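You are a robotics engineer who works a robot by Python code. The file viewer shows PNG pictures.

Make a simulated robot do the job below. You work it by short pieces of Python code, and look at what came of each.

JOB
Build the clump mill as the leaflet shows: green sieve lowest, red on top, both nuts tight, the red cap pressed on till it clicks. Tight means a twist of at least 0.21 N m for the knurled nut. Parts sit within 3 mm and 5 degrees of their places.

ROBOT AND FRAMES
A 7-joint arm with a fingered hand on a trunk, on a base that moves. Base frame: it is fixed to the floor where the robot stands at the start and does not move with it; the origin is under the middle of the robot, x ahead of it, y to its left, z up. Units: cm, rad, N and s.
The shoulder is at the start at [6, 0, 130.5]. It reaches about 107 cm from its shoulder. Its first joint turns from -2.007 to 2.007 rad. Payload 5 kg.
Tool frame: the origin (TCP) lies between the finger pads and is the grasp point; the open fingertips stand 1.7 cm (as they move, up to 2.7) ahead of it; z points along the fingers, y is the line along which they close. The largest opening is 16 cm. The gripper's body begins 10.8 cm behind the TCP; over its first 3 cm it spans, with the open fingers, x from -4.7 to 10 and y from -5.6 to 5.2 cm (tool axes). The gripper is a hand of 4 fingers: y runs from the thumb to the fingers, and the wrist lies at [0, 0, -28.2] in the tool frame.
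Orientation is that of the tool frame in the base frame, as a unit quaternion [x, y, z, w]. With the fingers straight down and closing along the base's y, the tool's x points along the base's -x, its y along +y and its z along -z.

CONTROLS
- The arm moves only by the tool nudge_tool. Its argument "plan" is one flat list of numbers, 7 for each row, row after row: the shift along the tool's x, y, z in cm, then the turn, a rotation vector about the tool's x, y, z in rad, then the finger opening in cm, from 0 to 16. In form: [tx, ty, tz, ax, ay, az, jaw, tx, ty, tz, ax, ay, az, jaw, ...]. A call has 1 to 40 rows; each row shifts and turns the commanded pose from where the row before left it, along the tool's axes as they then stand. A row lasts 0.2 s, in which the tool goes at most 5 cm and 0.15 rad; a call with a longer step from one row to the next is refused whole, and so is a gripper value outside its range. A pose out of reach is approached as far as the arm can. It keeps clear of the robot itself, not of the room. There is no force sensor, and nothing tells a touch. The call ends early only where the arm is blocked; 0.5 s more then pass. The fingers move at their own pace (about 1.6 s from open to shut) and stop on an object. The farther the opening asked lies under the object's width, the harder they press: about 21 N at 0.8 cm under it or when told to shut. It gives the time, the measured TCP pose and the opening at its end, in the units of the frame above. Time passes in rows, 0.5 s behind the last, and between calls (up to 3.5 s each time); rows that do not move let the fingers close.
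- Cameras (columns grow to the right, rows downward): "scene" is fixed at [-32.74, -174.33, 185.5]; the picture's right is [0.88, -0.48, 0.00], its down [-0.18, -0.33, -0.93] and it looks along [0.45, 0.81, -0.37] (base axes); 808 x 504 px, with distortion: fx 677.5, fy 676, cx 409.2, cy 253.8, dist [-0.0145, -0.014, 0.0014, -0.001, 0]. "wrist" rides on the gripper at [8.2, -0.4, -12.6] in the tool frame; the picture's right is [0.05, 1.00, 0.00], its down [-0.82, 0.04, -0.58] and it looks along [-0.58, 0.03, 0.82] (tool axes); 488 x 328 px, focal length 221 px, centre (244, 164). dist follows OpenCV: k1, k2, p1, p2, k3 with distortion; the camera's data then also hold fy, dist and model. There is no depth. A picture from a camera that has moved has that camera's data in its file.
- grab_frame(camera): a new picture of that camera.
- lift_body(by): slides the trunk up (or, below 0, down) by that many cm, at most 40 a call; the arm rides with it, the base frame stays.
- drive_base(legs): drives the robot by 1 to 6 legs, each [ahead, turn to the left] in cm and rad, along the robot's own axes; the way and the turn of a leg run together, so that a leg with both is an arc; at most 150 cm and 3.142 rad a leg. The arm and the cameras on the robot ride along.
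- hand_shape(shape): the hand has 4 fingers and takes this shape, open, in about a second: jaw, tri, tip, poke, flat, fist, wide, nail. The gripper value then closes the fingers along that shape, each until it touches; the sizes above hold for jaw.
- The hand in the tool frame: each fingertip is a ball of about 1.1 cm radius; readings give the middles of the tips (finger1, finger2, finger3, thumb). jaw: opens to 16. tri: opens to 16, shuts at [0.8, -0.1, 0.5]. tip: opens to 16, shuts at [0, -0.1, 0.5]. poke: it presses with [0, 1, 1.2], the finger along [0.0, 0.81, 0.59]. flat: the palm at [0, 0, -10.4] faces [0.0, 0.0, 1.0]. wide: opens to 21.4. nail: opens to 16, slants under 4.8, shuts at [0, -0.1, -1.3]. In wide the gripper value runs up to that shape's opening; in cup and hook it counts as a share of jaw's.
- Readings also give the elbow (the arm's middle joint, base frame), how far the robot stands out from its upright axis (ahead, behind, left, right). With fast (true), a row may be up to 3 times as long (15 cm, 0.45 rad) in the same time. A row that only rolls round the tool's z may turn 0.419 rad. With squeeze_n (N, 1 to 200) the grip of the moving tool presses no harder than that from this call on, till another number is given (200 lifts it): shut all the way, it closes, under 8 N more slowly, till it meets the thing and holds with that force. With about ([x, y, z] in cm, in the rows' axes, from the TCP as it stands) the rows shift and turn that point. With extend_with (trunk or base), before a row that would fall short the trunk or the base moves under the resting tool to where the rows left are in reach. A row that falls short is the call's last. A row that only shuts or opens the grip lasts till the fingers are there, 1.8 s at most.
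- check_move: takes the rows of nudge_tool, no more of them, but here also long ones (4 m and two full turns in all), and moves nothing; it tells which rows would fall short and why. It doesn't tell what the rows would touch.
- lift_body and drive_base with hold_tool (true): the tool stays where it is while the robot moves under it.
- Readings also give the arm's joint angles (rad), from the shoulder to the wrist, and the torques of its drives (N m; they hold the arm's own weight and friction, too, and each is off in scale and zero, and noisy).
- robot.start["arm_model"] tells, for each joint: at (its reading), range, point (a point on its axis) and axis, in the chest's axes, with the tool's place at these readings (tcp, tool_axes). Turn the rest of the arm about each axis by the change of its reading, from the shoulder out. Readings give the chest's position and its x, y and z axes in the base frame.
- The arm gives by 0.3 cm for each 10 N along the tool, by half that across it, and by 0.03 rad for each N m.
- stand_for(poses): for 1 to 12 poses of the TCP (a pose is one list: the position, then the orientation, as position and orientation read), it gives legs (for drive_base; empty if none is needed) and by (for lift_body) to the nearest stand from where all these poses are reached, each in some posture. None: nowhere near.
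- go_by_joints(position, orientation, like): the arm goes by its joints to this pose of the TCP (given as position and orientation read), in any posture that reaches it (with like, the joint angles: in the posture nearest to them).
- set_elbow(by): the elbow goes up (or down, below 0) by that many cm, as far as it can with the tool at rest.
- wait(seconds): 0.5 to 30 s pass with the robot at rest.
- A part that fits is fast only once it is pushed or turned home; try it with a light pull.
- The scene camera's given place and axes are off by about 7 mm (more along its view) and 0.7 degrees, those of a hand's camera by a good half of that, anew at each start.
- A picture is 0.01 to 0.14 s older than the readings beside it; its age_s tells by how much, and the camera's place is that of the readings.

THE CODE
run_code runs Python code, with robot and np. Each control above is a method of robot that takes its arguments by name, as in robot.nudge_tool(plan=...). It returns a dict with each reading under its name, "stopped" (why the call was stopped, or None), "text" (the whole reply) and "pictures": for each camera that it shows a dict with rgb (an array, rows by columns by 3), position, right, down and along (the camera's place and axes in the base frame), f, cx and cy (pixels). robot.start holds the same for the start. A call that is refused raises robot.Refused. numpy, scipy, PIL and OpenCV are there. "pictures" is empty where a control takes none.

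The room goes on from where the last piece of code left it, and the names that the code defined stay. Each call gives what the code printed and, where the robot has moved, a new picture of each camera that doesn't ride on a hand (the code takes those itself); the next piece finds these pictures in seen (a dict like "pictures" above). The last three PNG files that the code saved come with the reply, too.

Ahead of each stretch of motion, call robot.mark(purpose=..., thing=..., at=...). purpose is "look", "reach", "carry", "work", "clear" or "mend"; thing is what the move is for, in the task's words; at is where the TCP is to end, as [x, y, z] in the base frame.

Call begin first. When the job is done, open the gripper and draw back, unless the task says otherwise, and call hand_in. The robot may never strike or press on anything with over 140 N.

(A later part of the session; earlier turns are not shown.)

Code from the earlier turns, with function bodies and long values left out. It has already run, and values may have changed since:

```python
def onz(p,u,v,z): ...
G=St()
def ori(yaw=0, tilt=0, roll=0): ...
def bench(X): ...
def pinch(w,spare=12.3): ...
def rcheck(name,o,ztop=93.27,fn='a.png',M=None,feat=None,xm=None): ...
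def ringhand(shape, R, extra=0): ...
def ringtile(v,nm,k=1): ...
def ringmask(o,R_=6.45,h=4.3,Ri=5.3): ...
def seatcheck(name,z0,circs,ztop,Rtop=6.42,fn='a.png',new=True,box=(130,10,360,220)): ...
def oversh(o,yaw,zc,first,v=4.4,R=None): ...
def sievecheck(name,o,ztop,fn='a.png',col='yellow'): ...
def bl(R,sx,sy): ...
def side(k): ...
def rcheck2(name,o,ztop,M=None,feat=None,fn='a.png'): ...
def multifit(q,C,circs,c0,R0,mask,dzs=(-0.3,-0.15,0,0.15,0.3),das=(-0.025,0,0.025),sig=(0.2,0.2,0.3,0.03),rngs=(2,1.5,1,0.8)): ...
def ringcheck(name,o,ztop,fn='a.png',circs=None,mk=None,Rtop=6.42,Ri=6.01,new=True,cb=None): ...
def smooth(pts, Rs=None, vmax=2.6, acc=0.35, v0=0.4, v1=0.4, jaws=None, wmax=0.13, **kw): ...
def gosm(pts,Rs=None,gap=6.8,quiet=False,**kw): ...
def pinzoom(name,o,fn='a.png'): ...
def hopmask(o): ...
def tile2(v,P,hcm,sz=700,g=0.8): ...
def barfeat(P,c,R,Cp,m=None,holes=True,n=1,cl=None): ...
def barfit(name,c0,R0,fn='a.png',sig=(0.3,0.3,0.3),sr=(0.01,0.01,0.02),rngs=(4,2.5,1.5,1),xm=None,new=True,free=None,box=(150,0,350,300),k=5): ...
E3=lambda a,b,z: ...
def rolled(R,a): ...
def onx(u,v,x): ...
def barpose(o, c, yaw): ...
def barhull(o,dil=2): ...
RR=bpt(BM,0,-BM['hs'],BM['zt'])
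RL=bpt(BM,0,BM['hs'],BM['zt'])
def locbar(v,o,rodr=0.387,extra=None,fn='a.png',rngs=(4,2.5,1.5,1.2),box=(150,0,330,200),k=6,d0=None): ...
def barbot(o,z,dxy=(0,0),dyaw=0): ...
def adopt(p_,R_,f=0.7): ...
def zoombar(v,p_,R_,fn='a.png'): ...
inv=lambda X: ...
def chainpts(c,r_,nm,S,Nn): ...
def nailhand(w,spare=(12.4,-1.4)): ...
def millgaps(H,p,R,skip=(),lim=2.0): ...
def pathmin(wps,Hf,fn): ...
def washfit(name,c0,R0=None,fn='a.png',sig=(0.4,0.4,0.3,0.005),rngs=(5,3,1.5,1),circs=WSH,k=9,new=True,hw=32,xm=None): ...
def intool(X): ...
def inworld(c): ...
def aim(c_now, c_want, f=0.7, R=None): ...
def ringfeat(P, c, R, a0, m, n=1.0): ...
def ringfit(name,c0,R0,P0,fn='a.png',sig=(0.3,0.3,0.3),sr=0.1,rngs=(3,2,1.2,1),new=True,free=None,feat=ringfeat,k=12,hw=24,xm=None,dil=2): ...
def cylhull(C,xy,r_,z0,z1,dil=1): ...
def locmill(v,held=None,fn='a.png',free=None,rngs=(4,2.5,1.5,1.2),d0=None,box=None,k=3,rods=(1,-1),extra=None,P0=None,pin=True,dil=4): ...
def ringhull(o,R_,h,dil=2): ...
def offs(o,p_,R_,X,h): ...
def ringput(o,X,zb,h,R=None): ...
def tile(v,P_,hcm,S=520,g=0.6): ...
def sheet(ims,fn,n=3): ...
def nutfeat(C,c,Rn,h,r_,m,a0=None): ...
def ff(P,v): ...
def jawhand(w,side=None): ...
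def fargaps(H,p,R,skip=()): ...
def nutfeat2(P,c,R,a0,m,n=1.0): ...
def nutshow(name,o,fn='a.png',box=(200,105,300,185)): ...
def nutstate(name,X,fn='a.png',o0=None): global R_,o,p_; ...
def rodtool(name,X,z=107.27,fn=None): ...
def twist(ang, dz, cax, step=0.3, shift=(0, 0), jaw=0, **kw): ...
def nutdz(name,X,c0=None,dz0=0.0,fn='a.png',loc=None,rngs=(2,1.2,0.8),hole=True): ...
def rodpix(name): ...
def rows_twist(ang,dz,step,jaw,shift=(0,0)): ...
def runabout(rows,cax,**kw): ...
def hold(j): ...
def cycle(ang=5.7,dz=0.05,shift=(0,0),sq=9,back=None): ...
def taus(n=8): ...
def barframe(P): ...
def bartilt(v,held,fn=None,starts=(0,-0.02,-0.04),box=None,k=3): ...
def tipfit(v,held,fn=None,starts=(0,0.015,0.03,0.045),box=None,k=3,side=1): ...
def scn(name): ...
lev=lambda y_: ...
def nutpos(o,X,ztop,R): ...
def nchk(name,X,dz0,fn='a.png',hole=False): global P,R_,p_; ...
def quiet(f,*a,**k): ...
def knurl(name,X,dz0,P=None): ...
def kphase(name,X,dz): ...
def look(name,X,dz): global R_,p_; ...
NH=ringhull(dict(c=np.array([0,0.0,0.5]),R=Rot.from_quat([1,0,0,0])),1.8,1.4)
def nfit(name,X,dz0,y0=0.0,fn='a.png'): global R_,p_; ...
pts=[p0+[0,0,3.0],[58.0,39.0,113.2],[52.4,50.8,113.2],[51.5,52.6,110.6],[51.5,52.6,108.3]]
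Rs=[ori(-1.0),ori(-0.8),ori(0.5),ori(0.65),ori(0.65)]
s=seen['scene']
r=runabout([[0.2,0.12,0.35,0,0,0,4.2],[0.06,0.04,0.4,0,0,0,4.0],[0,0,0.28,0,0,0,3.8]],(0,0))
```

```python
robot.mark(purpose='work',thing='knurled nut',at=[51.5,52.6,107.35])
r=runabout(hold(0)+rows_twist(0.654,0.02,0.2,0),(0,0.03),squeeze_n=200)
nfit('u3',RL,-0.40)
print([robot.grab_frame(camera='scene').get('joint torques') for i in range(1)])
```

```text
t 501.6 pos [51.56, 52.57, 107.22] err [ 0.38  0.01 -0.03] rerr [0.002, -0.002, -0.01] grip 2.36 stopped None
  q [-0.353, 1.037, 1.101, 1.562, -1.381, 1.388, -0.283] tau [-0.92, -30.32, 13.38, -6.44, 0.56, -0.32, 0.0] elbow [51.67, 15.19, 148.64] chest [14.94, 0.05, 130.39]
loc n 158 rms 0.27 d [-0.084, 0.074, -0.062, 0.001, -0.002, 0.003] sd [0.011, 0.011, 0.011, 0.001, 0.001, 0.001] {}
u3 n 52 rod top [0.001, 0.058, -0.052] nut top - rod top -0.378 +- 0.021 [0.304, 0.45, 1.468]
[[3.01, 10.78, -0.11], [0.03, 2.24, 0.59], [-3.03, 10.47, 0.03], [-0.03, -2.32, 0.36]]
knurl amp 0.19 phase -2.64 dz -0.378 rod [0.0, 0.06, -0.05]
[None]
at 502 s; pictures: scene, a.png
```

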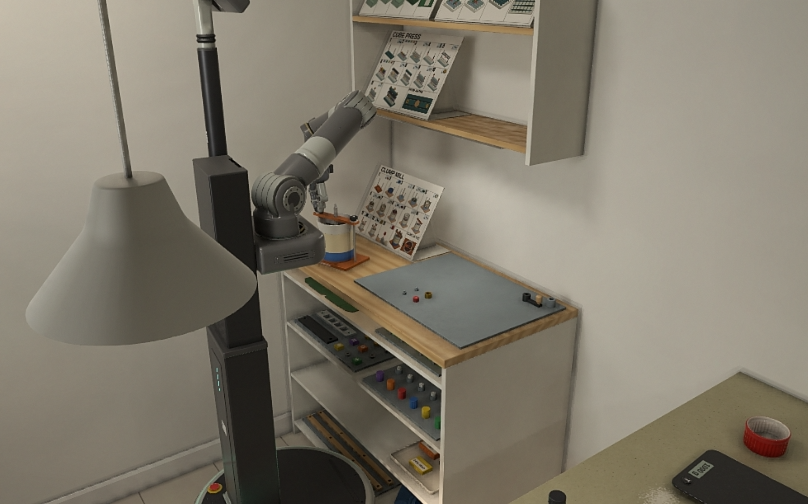

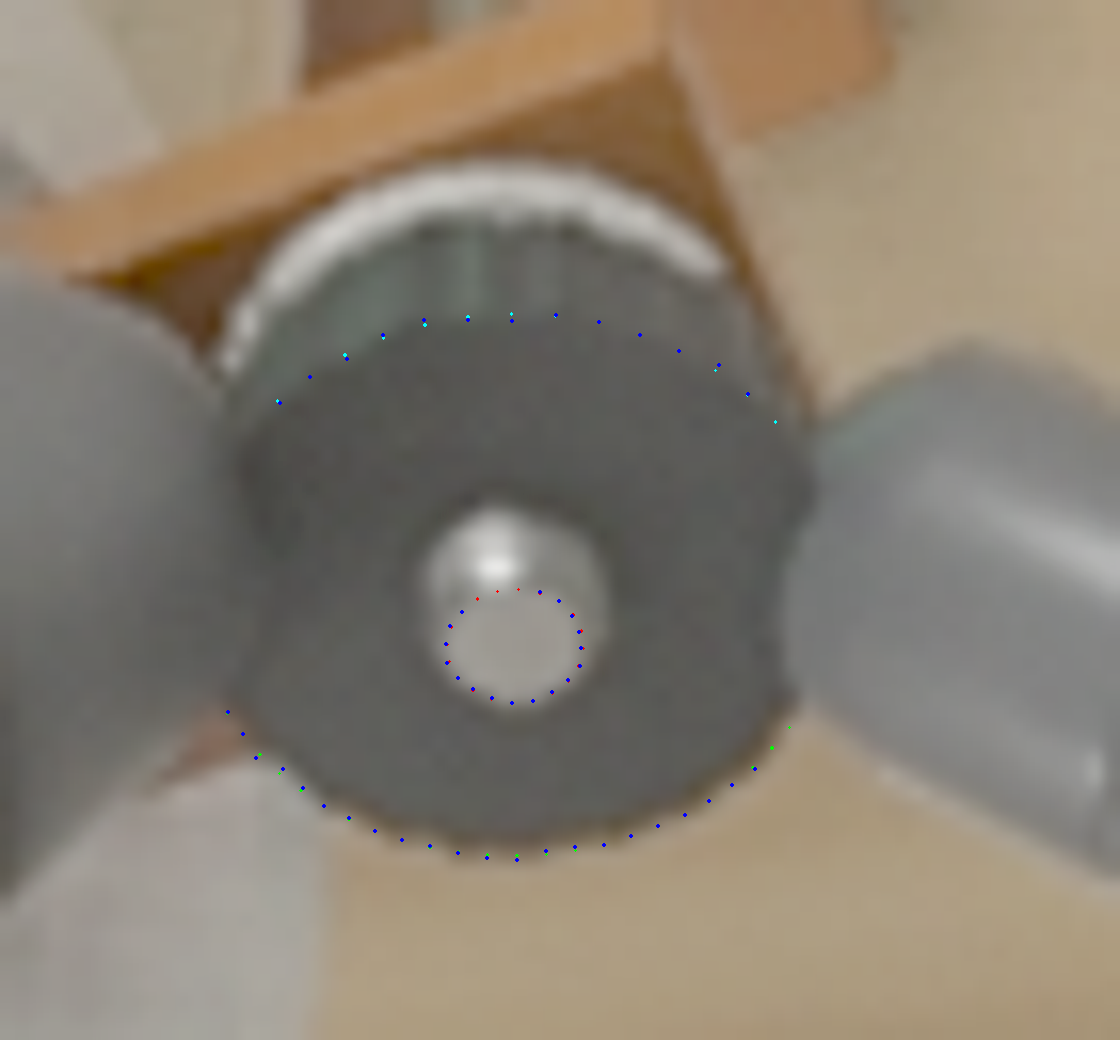

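```python
r=runabout(rows_twist(0.654,0.0,0.2,0),(0,0.03))
nfit('u4',RL,-0.40)
```

```text
t 503.0 pos [51.55, 52.59, 107.21] err [ 0.39  0.02 -0.04] rerr [0.004, -0.006, -0.006] grip 2.36 stopped None
  q [-0.368, 1.009, 1.061, 1.564, -1.33, 1.353, 0.361] tau [-0.57, -29.54, 13.9, -6.52, 0.89, -0.02, 0.33] elbow [51.11, 15.86, 149.56] chest [14.92, 0.08, 130.46]
loc n 111 rms 0.27 d [-0.033, 0.045, -0.125, 0.004, 0.0, -0.001] sd [0.017, 0.014, 0.019, 0.001, 0.001, 0.001] {}
u4 n 52 rod top [-0.025, 0.091, -0.036] nut top - rod top -0.389 +- 0.02 [0.311, 0.45, 1.476]
[[3.01, 10.78, -0.11], [0.03, 2.24, 0.59], [-3.05, 10.51, 0.07], [-0.03, -2.32, 0.36]]
knurl amp 0.2 phase -2.28 dz -0.389 rod [-0.02, 0.09, -0.04]
at 503 s; pictures: scene, a.png
```

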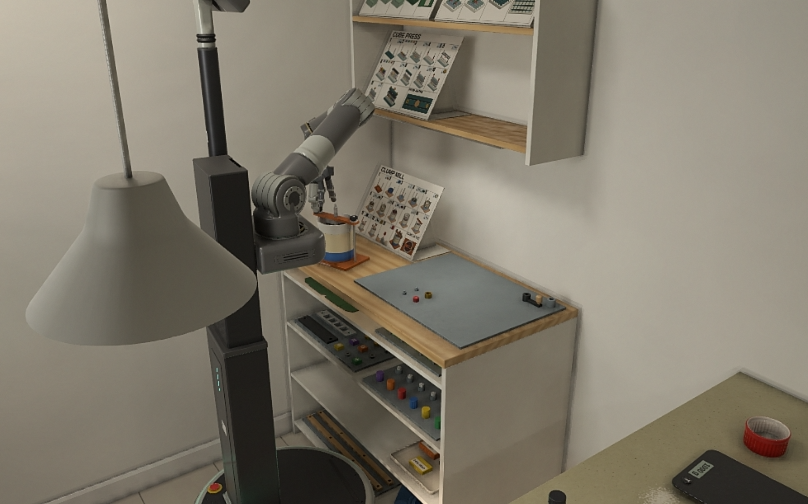

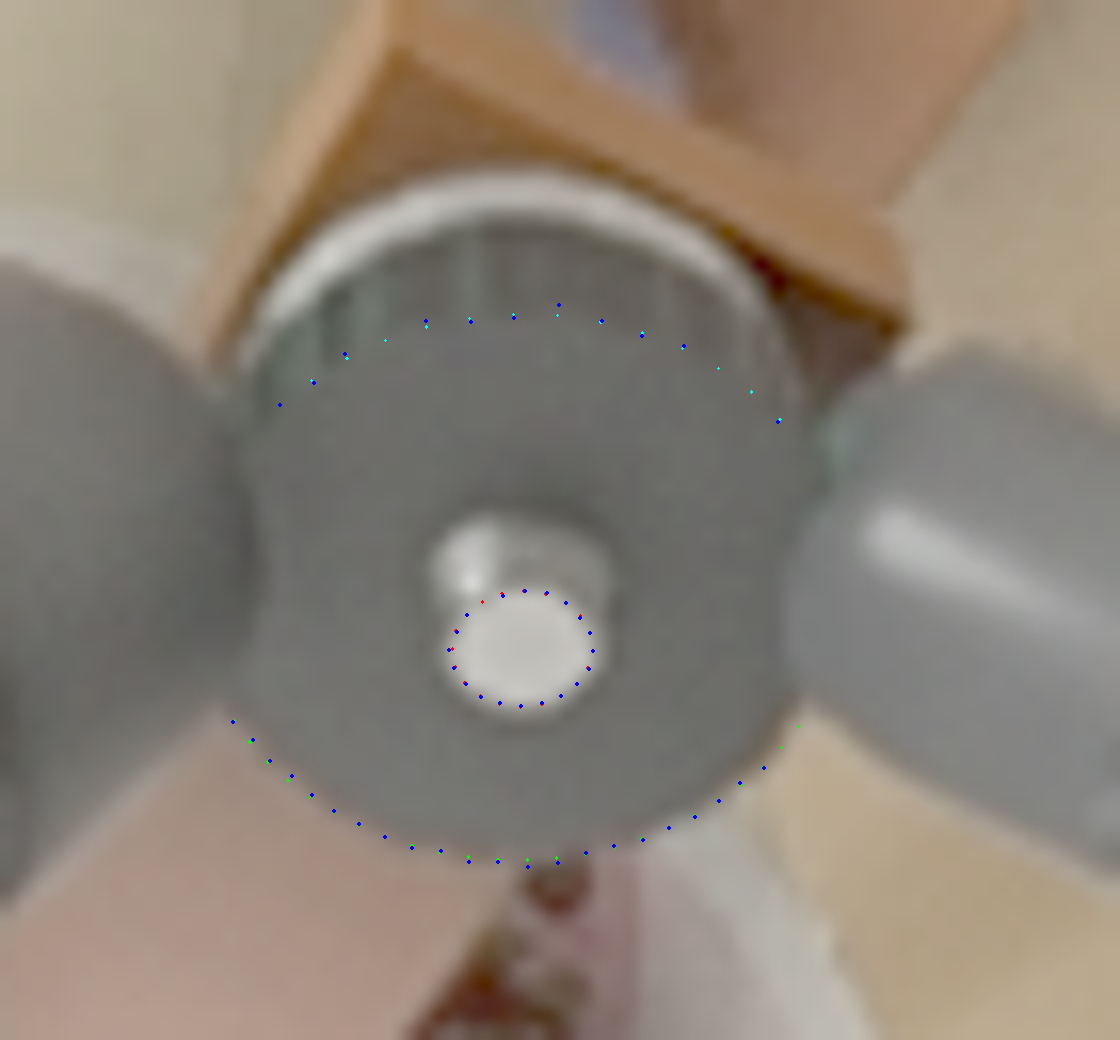

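```python
r=runabout(rows_twist(0.393,0.0,0.2,0),(0,0.06))
nfit('u5',RL,-0.40)
```

```text
t 503.9 pos [51.55, 52.6, 107.21] err [ 0.41  0.01 -0.04] rerr [0.003, -0.002, -0.008] grip 2.36 stopped None
  q [-0.375, 0.991, 1.04, 1.567, -1.3, 1.333, 0.75] tau [-0.51, -29.46, 14.06, -6.66, 0.67, 0.14, 0.25] elbow [50.5, 15.49, 149.74] chest [14.92, 0.16, 130.3]
loc n 151 rms 0.28 d [-0.086, 0.046, 0.079, -0.001, 0.002, 0.002] sd [0.015, 0.017, 0.015, 0.001, 0.001, 0.001] {}
u5 n 52 rod top [-0.046, 0.115, -0.003] nut top - rod top -0.389 +- 0.02 [0.308, 0.45, 1.475]
[[3.01, 10.78, -0.11], [0.03, 2.24, 0.59], [-3.05, 10.51, 0.07], [-0.03, -2.32, 0.36]]
knurl amp 0.13 phase -1.87 dz -0.389 rod [-0.05, 0.12, -0.0]
at 504 s; pictures: scene, a.png
```

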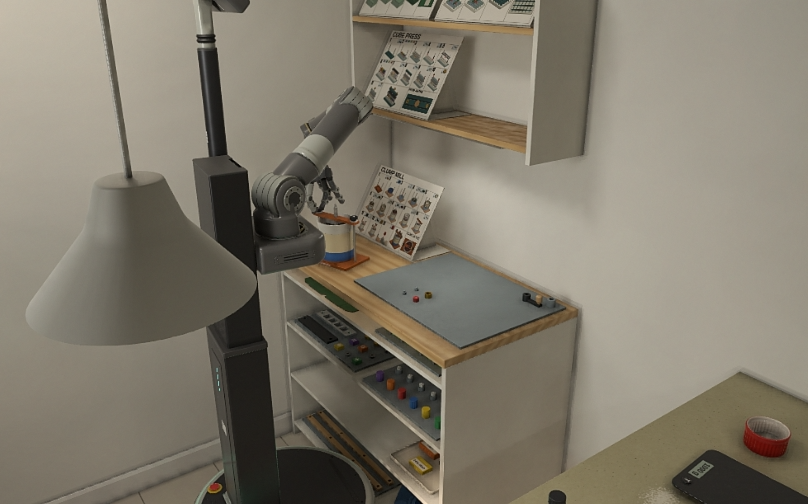

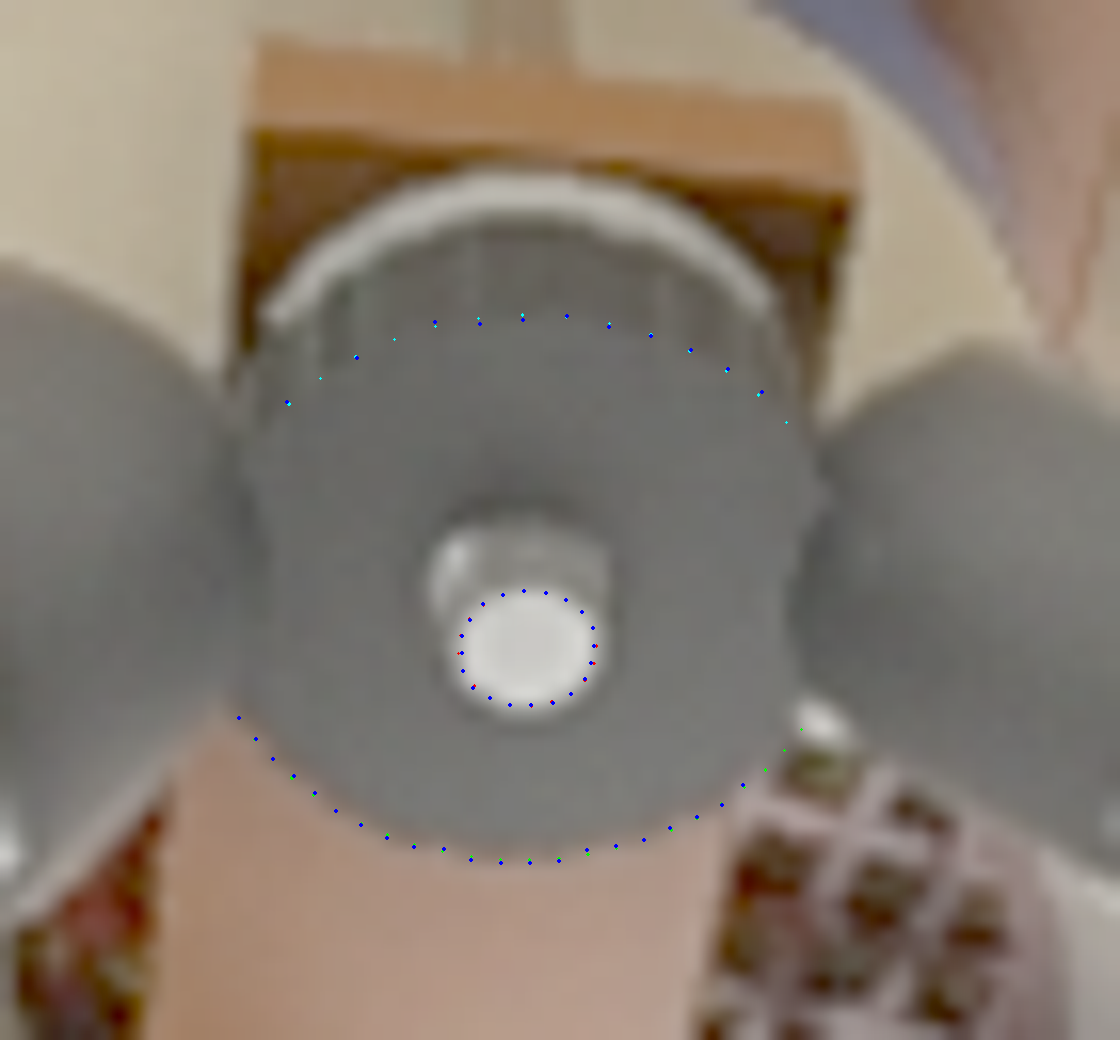

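```python
r=runabout(rows_twist(0.654,0.0,0.2,0),(-0.02,0.08))
nfit('u6',RL,-0.40)
P=tipfit('u6',NH,'b.png',starts=(0,0.015))
```

```text
t 505.3 pos [51.65, 52.76, 107.32] err [0.5  0.12 0.07] rerr [0.005, -0.003, -0.006] grip 2.43 stopped None
  q [-0.401, 0.962, 0.988, 1.564, -1.239, 1.299, 1.393] tau [-0.77, -29.44, 13.07, -7.27, 0.62, -0.21, 0.4] elbow [49.94, 16.05, 150.75] chest [14.9, 0.14, 130.33]
loc n 132 rms 0.21 d [-0.169, 0.044, -0.035, -0.002, 0.005, 0.002] sd [0.014, 0.013, 0.016, 0.001, 0.001, 0.001] {}
u6 n 41 rod top [-0.027, 0.169, -0.083] nut top - rod top -0.396 +- 0.026 [0.302, 0.45, 1.455]
[[3.01, 10.78, -0.11], [0.02, 2.28, 0.6], [-3.05, 10.51, 0.07], [-0.02, -2.24, 0.32]]
knurl amp 0.15 phase -0.81 dz -0.396 rod [-0.03, 0.17, -0.08]
u6 0 n 121 0.23 [-0.192, 0.042, 0.013, -0.001, 0.004, 0.003] {'th': 0.004, 'tb': 0.009, 'zl': 105.214, 'a': -0.011, 'sh': [-0.071, 0.038]} [0.   0.01]
u6 0.015 n 121 0.24 [-0.191, 0.04, 0.014, -0.001, 0.004, 0.003] {'th': 0.004, 'tb': 0.014, 'zl': 105.18, 'a': -0.01, 'sh': [-0.07, 0.037]} [0.   0.01]
at 505 s; pictures: scene, a.png, b.png
```

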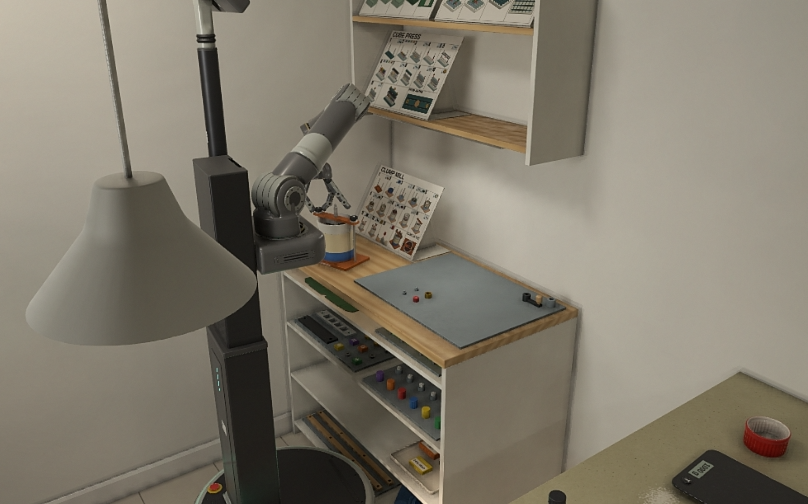

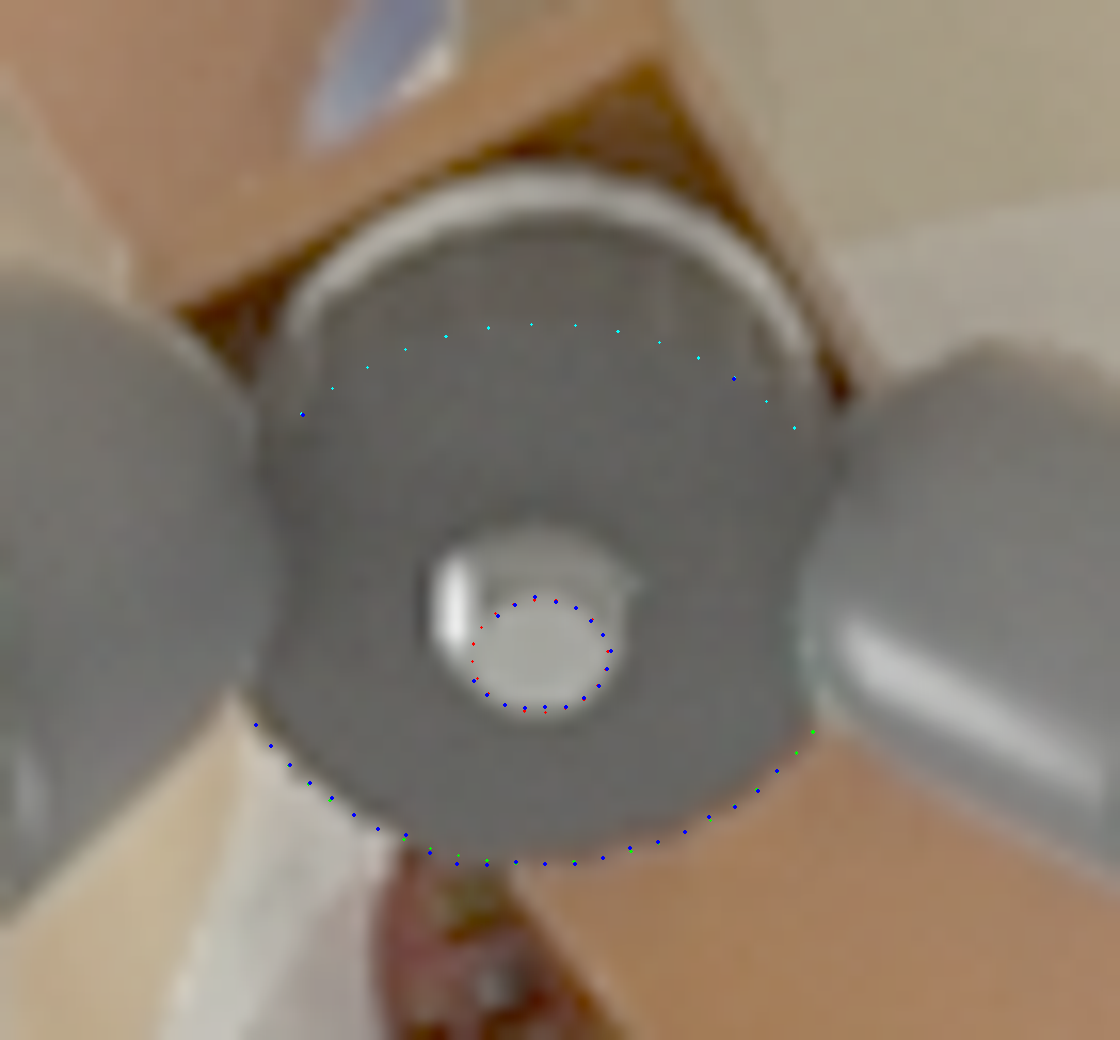

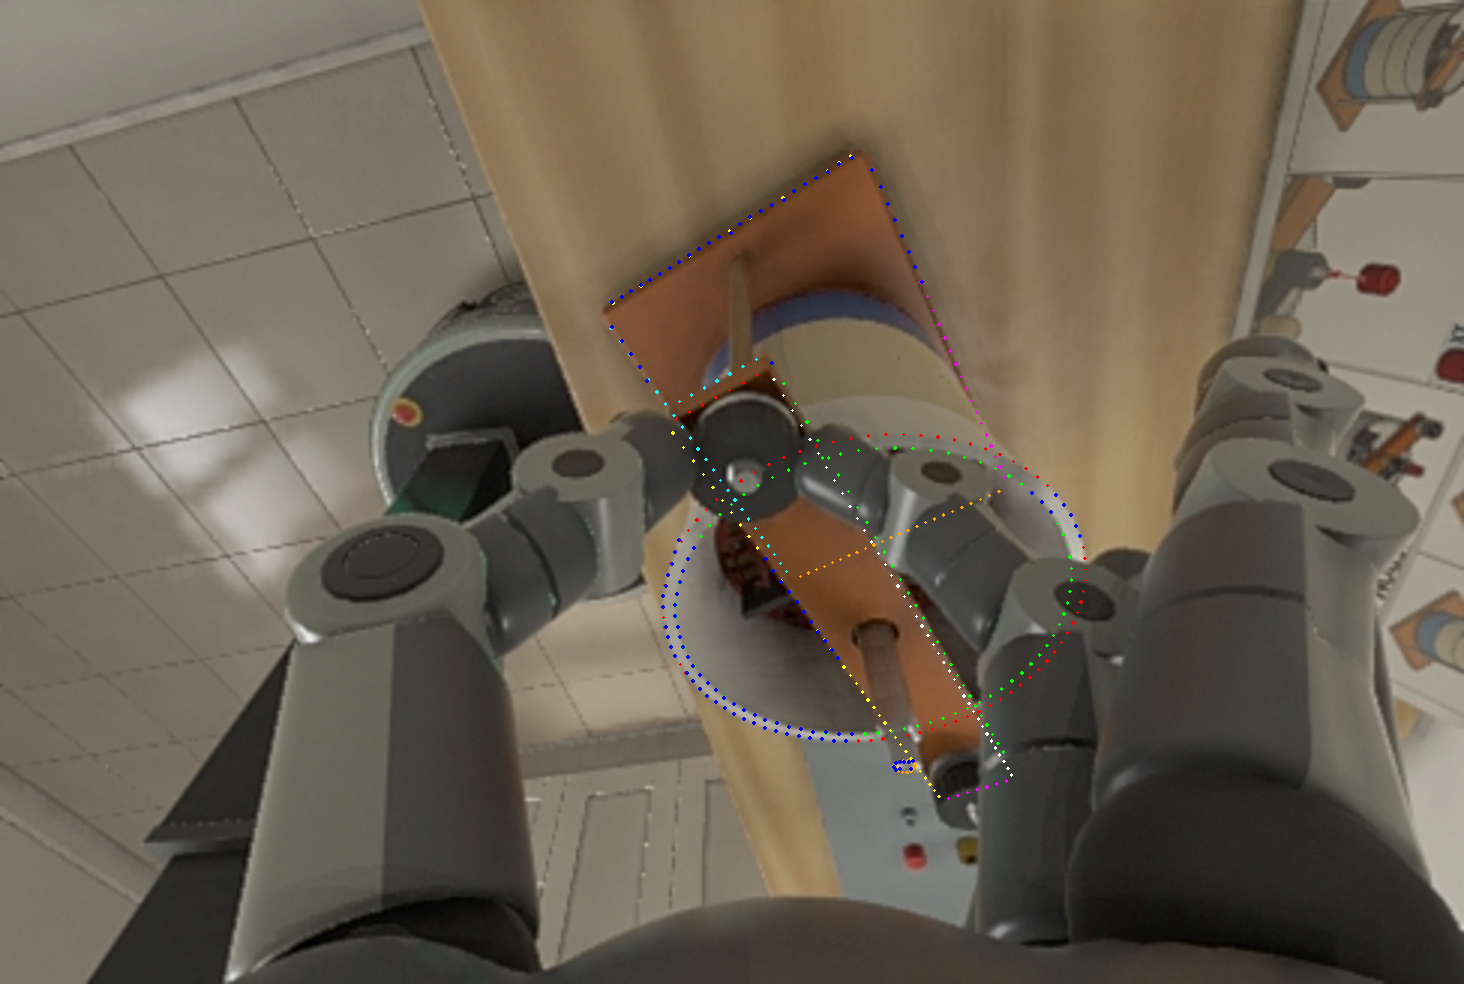

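```python
for yw in np.arange(-1.7,-2.6,-0.1):
    print(round(yw,2),millgaps(pinch(2.5,10.5),np.array([51.5,52.6,107.25]),ori(yw),skip=('nutL','rodL'),lim=3))
print(G.last["joints allow a turn about the tool's z of"])
```

```text
-1.7 {'stack': (1.4, 'f2'), 'bar': (0.4, 'f2')}
-1.8 {'stack': (1.4, 'f2'), 'bar': (0.37, 'f2')}
-1.9 {'stack': (1.4, 'f2'), 'shaft': (2.4, 'f3'), 'bar': (0.35, 'f2')}
-2.0 {'stack': (1.4, 'f2'), 'shaft': (1.6, 'f3'), 'bar': (0.35, 'f2')}
-2.1 {'stack': (1.4, 'f2'), 'shaft': (0.8, 'f3'), 'bar': (0.35, 'f2')}
-2.2 {'stack': (1.4, 'f2'), 'shaft': (0.1, 'f3'), 'bar': (0.35, 'f2')}
-2.3 {'stack': (1.4, 'f2'), 'shaft': (-0.4, 'f3'), 'bar': (0.35, 'f2')}
-2.4 {'stack': (1.4, 'f2'), 'shaft': (-0.6, 'f3'), 'bar': (0.35, 'f2')}
-2.5 {'stack': (1.4, 'f2'), 'shaft': (-0.2, 'f3'), 'bar': (0.35, 'f2')}
[3.491, -4.363]
at 505 s; pictures: none, as the robot has not moved
```

```python
r=runabout(rows_twist(0.36,0.0,0.2,0),(-0.02,0.1))
nfit('u7',RL,-0.40)
```

```text
t 506.2 pos [51.54, 52.96, 107.34] err [0.38 0.29 0.09] rerr [0.009, -0.007, -0.002] grip 2.43 stopped None
  q [-0.417, 0.946, 0.962, 1.562, -1.211, 1.279, 1.74] tau [-1.1, -29.24, 11.31, -5.71, 1.14, 1.04, 0.38] elbow [49.47, 16.52, 151.49] chest [14.94, 0.2, 130.33]
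loc n 140 rms 0.24 d [-0.156, 0.03, -0.036, -0.001, 0.005, 0.001] sd [0.014, 0.011, 0.013, 0.001, 0.001, 0.001] {}
u7 n 48 rod top [-0.175, 0.197, -0.093] nut top - rod top -0.414 +- 0.02 [0.304, 0.45, 1.463]
[[3.01, 10.78, -0.11], [0.02, 2.28, 0.6], [-3.05, 10.51, 0.07], [-0.02, -2.24, 0.32]]
knurl amp 0.16 phase 2.32 dz -0.414 rod [-0.18, 0.2, -0.09]
at 506 s; pictures: scene, a.png
```

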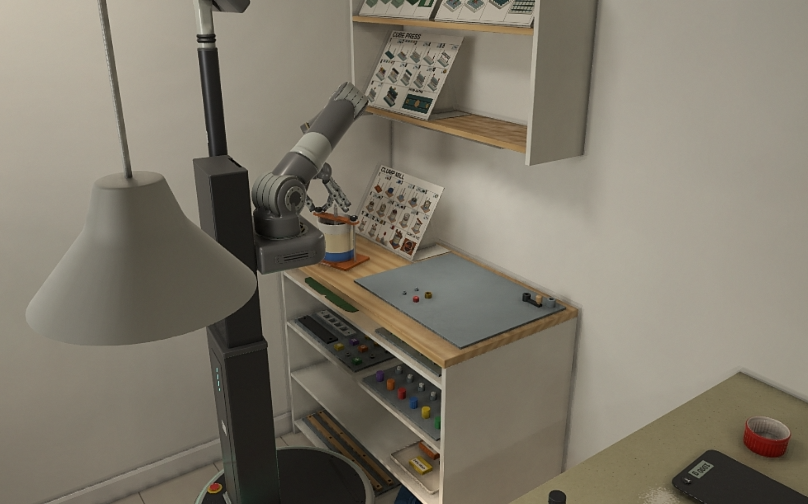

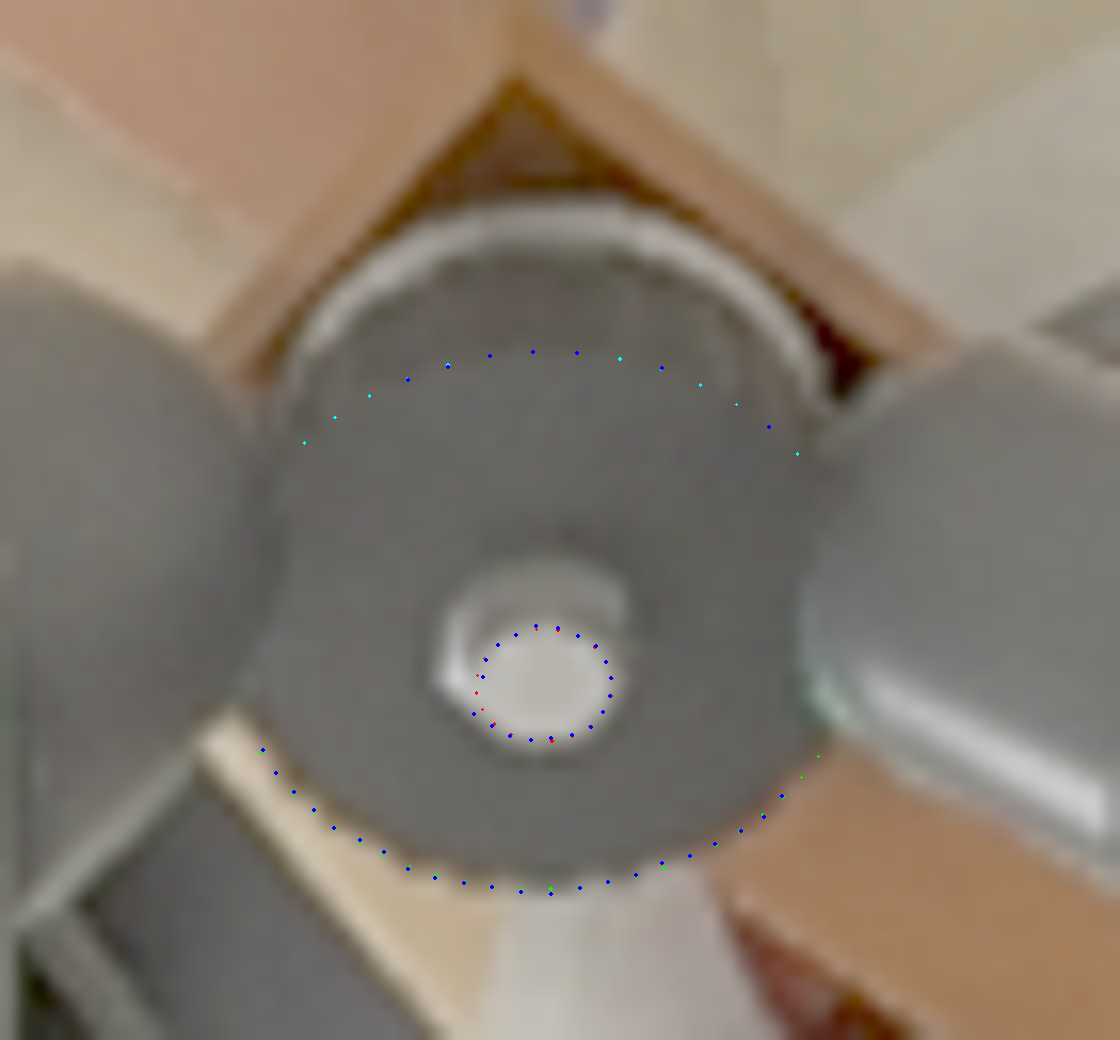

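```python
r=runabout(hold(3.8)+rows_twist(-0.95,0.0,0.4,3.8,shift=(-0.12,0.03)),(-0.05,0.1))
nfit('u8',RL,-0.41)
```

```text
t 508.5 pos [51.52, 52.51, 107.28] err [0.43 0.05 0.03] rerr [0.002, -0.001, -0.009] grip 3.91 stopped None
  q [-0.38, 0.988, 1.033, 1.567, -1.29, 1.332, 0.812] tau [0.9, -29.96, 11.7, -6.36, 0.07, -0.02, 0.11] elbow [50.21, 15.64, 150.08] chest [14.9, 0.15, 130.34]
loc n 159 rms 0.27 d [-0.199, 0.086, -0.066, 0.002, 0.005, 0.0] sd [0.014, 0.018, 0.015, 0.001, 0.001, 0.001] {}
u8 n 50 rod top [-0.043, 0.267, 0.065] nut top - rod top -0.408 +- 0.02 [0.303, 0.45, 1.481]
[[3.03, 12.28, -1.38], [-0.02, 3.04, 0.59], [-3.0, 12.47, -1.49], [0.01, -3.18, 0.39]]
knurl amp 0.2 phase -1.21 dz -0.408 rod [-0.04, 0.27, 0.07]
at 508 s; pictures: scene, a.png
```

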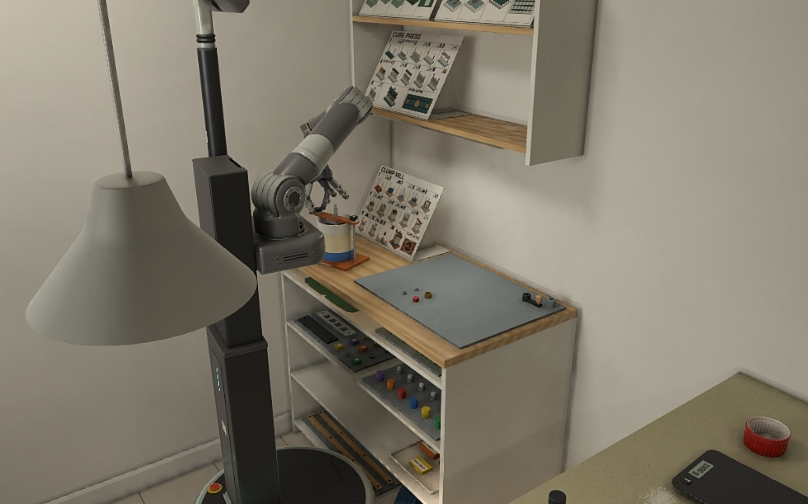

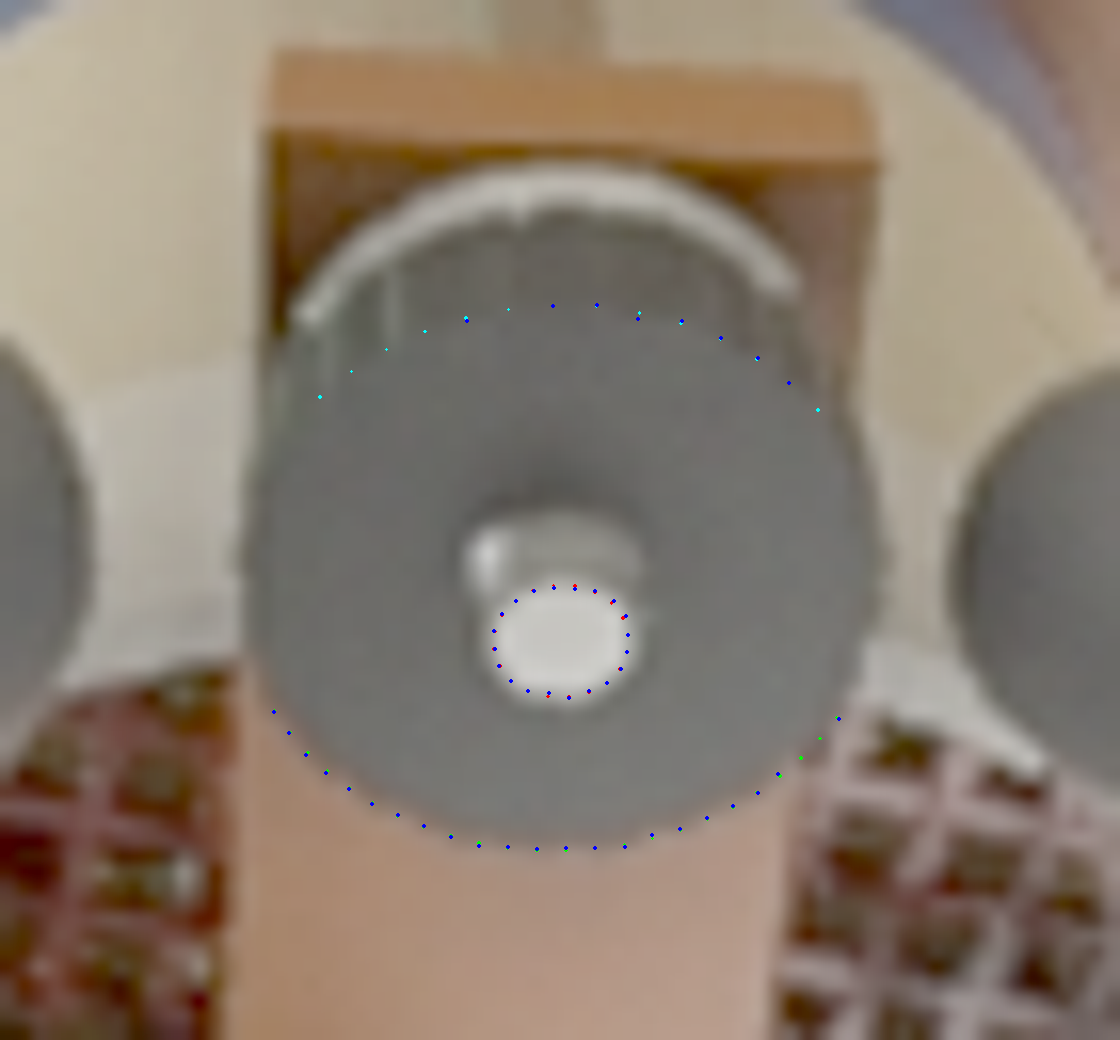

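```python
r=runabout([[-0.04,0.22,0.06,0,0,0,3.8]]+hold(0),(0,0))
nfit('u9',RL,-0.41,fn='b.png')
r=runabout(rows_twist(0.393,0.0,0.2,0),(0,0.04))
nfit('u10',RL,-0.41)
```

```text
t 509.7 pos [51.56, 52.77, 107.23] err [0.26 0.25 0.04] rerr [0.0, 0.0, -0.012] grip 2.66 stopped None
  q [-0.382, 0.99, 1.03, 1.56, -1.29, 1.333, 0.813] tau [1.61, -30.06, 10.88, -7.08, -0.4, -0.21, 0.12] elbow [50.63, 15.65, 149.88] chest [14.89, 0.15, 130.33]
loc n 144 rms 0.26 d [-0.036, 0.043, -0.03, -0.002, 0.004, 0.002] sd [0.014, 0.018, 0.015, 0.001, 0.001, 0.001] {}
u9 n 51 rod top [-0.012, 0.122, -0.062] nut top - rod top -0.406 +- 0.02 [0.303, 0.45, 1.473]
[[3.01, 11.45, -0.6], [0.02, 2.24, 0.54], [-3.03, 11.9, -1.06], [-0.02, -2.41, 0.31]]
knurl amp 0.23 phase -0.92 dz -0.406 rod [-0.01, 0.12, -0.06]
t 510.8 pos [51.57, 52.8, 107.24] err [0.27 0.26 0.05] rerr [0.001, -0.001, 0.001] grip 2.62 stopped None
  q [-0.396, 0.976, 1.007, 1.559, -1.264, 1.321, 1.183] tau [1.22, -29.3, 11.32, -6.81, -0.06, -0.29, 0.5] elbow [50.14, 16.16, 150.24] chest [14.88, 0.13, 130.33]
loc n 128 rms 0.26 d [-0.105, -0.001, -0.01, -0.002, 0.002, 0.001] sd [0.016, 0.02, 0.016, 0.001, 0.001, 0.001] {}
u10 n 42 rod top [0.005, 0.14, -0.08] nut top - rod top -0.409 +- 0.023 [0.308, 0.45, 1.465]
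[[3.0, 10.26, 0.18], [0.02, 2.24, 0.54], [-2.96, 9.47, 0.4], [-0.02, -2.41, 0.31]]
knurl amp 0.09 phase 1.46 dz -0.409 rod [0.0, 0.14, -0.08]
at 511 s; pictures: scene, b.png, a.png
```

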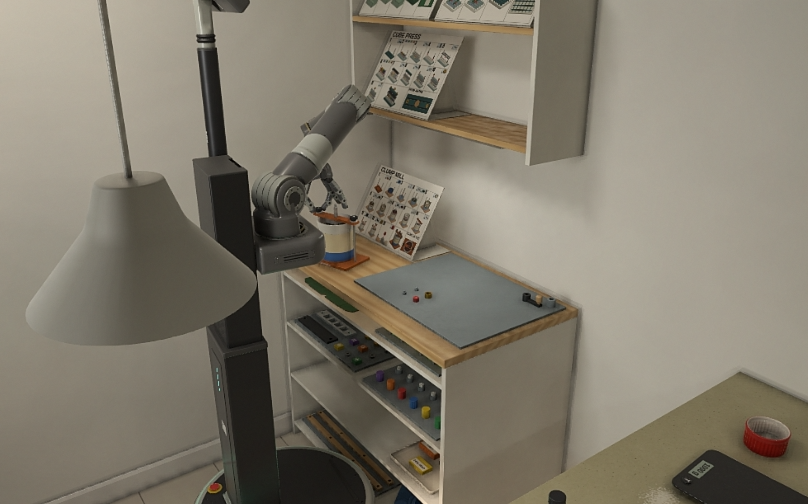

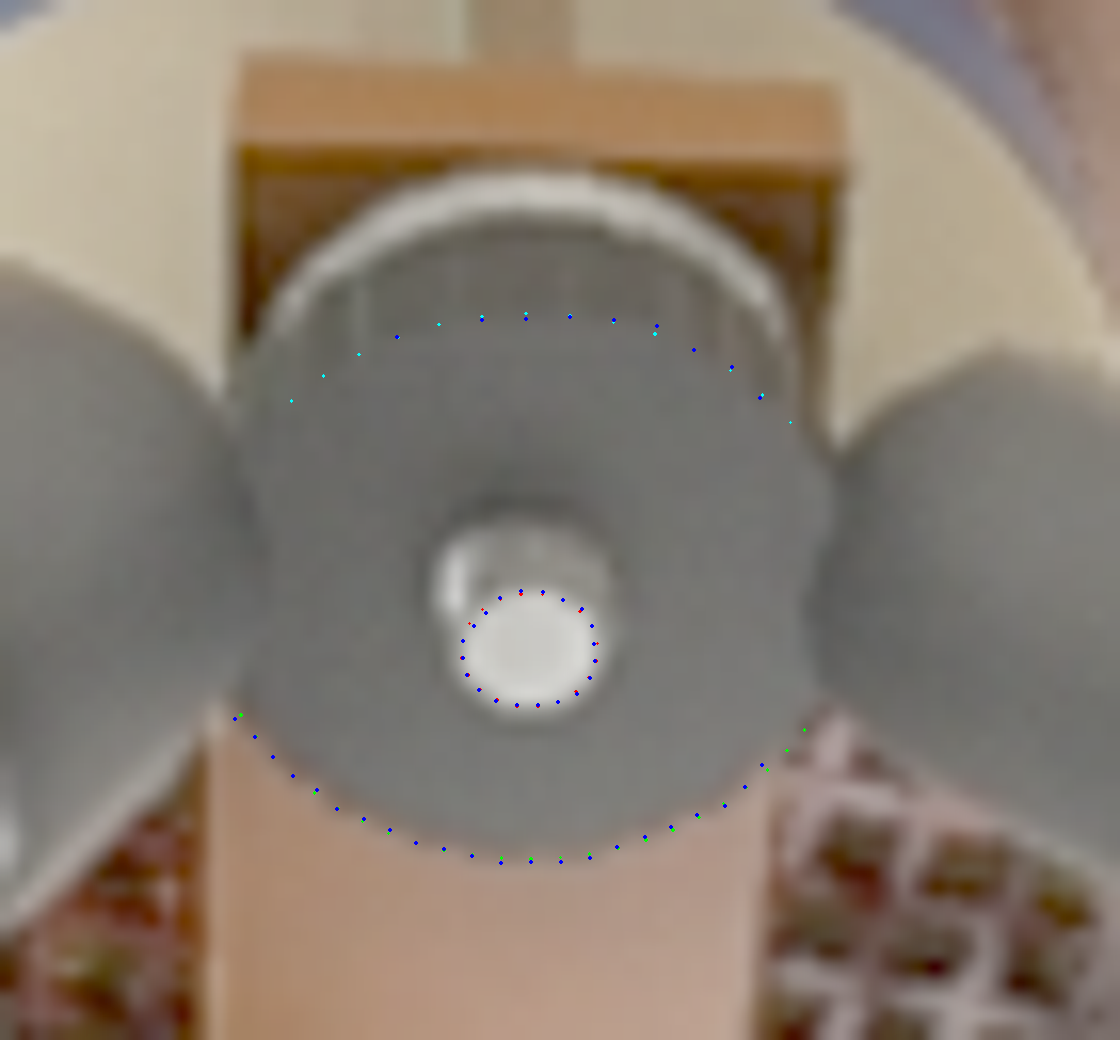

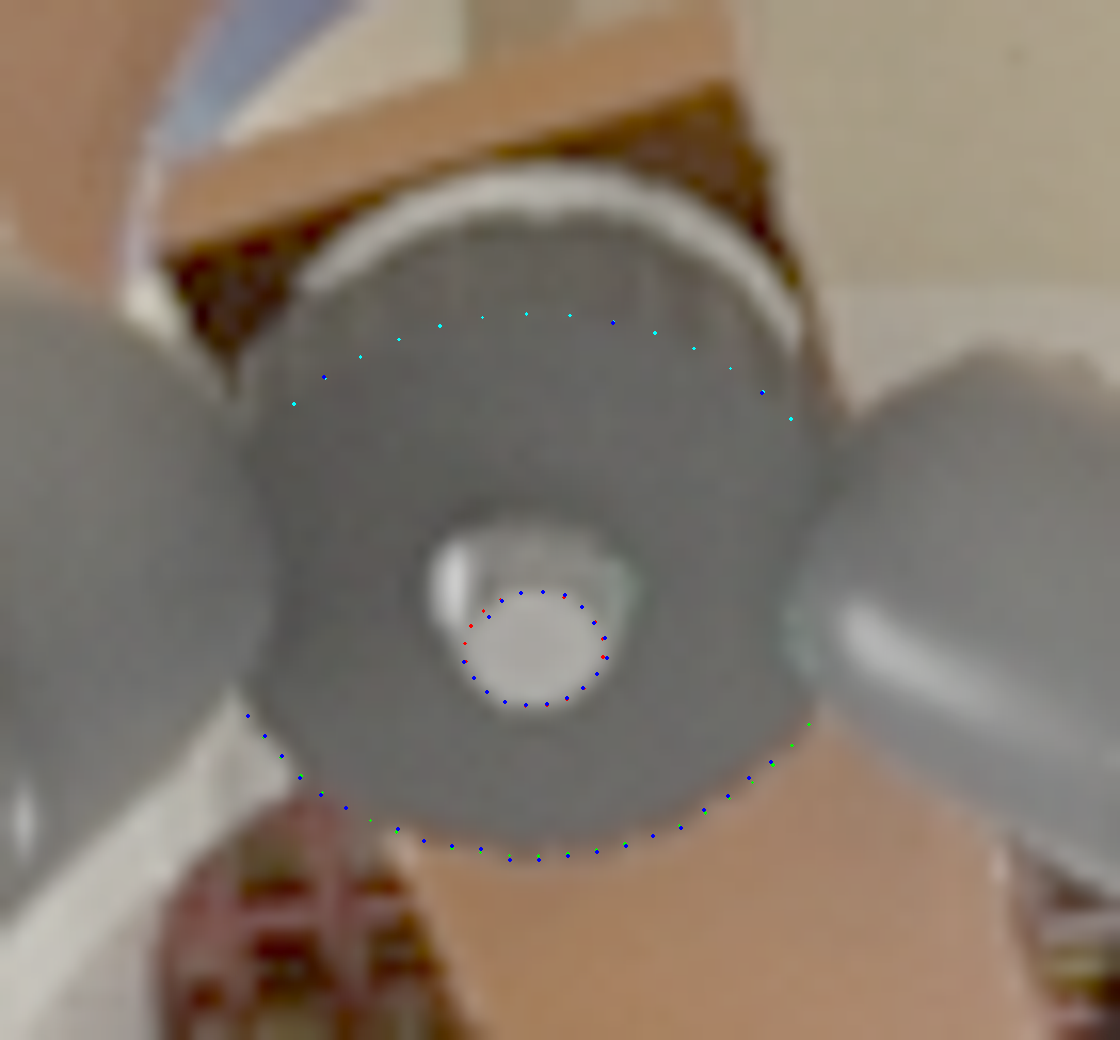

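```python
p0=G.p.copy()
pts=[p0+[0,0,3.0],[52.4,50.8,113.2],[58.0,39.0,113.2],[58.9,37.15,110.6],[58.9,37.15,108.2]]
Rs=[G.R,ori(-1.4),ori(-0.95),ori(-0.9),ori(-0.9)]
j0=G.jaw;G.jaw=4.2
wps=smooth(pts,Rs,vmax=3.0,acc=0.5);G.jaw=j0
for sp in(9.5,12.3): print(pathmin(wps,lambda j:pinch(j,sp),lambda H,p,R:millgaps(H,p,R)))
for yw in np.arange(-0.9,-3.1,-0.4):
    print(round(yw,2),millgaps(pinch(2.6,9.5),np.array([58.9,37.15,107.25]),ori(yw),skip=('nutR','rodR')))
robot.mark(purpose='clear',thing='knurled nut',at=[float(x) for x in G.p+[0,0,3]])
r=runabout(hold(4.2),(0,0))
robot.mark(purpose='reach',thing='knurled nut',at=[58.9,37.15,107.3])
r=gosm(pts,Rs,vmax=3.0,acc=0.5)
nfit('v1',RR,-0.41)
```

```text
{'stack': (1.8, 'f2', 0), 'rodL': (1.4, 'f2', 0), 'nutL': (0.3, 'f2', 0), 'bar': (1.03, 'f2', 0), 'nutR': (0.7, 'f2', 13), 'rodR': (1.6, 'f2', 13)}
{'stack': (1.8, 'f2', 0), 'rodL': (1.4, 'f2', 0), 'nutL': (0.3, 'f2', 0), 'bar': (1.03, 'f2', 0), 'nutR': (0.7, 'f2', 13), 'rodR': (1.6, 'f2', 13)}
-0.9 {'stack': (1.7, 'f2'), 'bar': (0.53, 'f2')}
-1.3 {'stack': (1.9, 'th'), 'bar': (0.54, 'f2')}
-1.7 {'stack': (1.6, 'th'), 'bar': (0.42, 'f2')}
-2.1 {'stack': (1.6, 'th'), 'bar': (0.42, 'f2')}
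-2.5 {'stack': (1.6, 'th'), 'shaft': (1.7, 'th'), 'bar': (0.55, 'th')}
-2.9 {'stack': (1.6, 'th'), 'shaft': (1.7, 'th'), 'bar': (0.55, 'th')}
t 512.3 pos [51.58, 52.81, 107.22] err [0.28 0.27 0.03] rerr [-0.001, -0.001, -0.006] grip 4.21 stopped None
  q [-0.396, 0.976, 1.005, 1.557, -1.262, 1.321, 1.192] tau [0.95, -29.52, 10.54, -6.59, -0.22, 0.06, 0.16] elbow [50.14, 16.16, 150.24] chest [14.89, 0.13, 130.33]
14 rows, shelf 15.0
t 515.6 pos [59.1, 37.06, 108.29] err [ 0.2  -0.09  0.09] rerr [0.007, 0.001, -0.009] grip 4.22 stopped None
  q [0.058, 0.89, 1.134, 1.843, -1.281, 1.244, 0.457] tau [-0.1, -23.9, 10.67, -5.88, -0.25, -0.12, 0.19] elbow [52.07, 2.23, 153.22] chest [14.84, 0.07, 130.37]
loc n 102 rms 0.25 d [0.017, -0.012, -0.042, -0.002, 0.003, 0.004] sd [0.014, 0.015, 0.024, 0.002, 0.002, 0.001] {}
v1 n 56 rod top [0.094, -0.013, 0.977] nut top - rod top -0.42 +- 0.022 [0.316, 0.45, 1.476]
[[2.97, 12.26, -1.31], [0.02, 3.1, 0.58], [-3.02, 12.39, -1.49], [-0.01, -3.43, 0.42]]
knurl amp 0.11 phase 3.01 dz -0.42 rod [0.09, -0.01, 0.98]
at 516 s; pictures: scene, a.png
```

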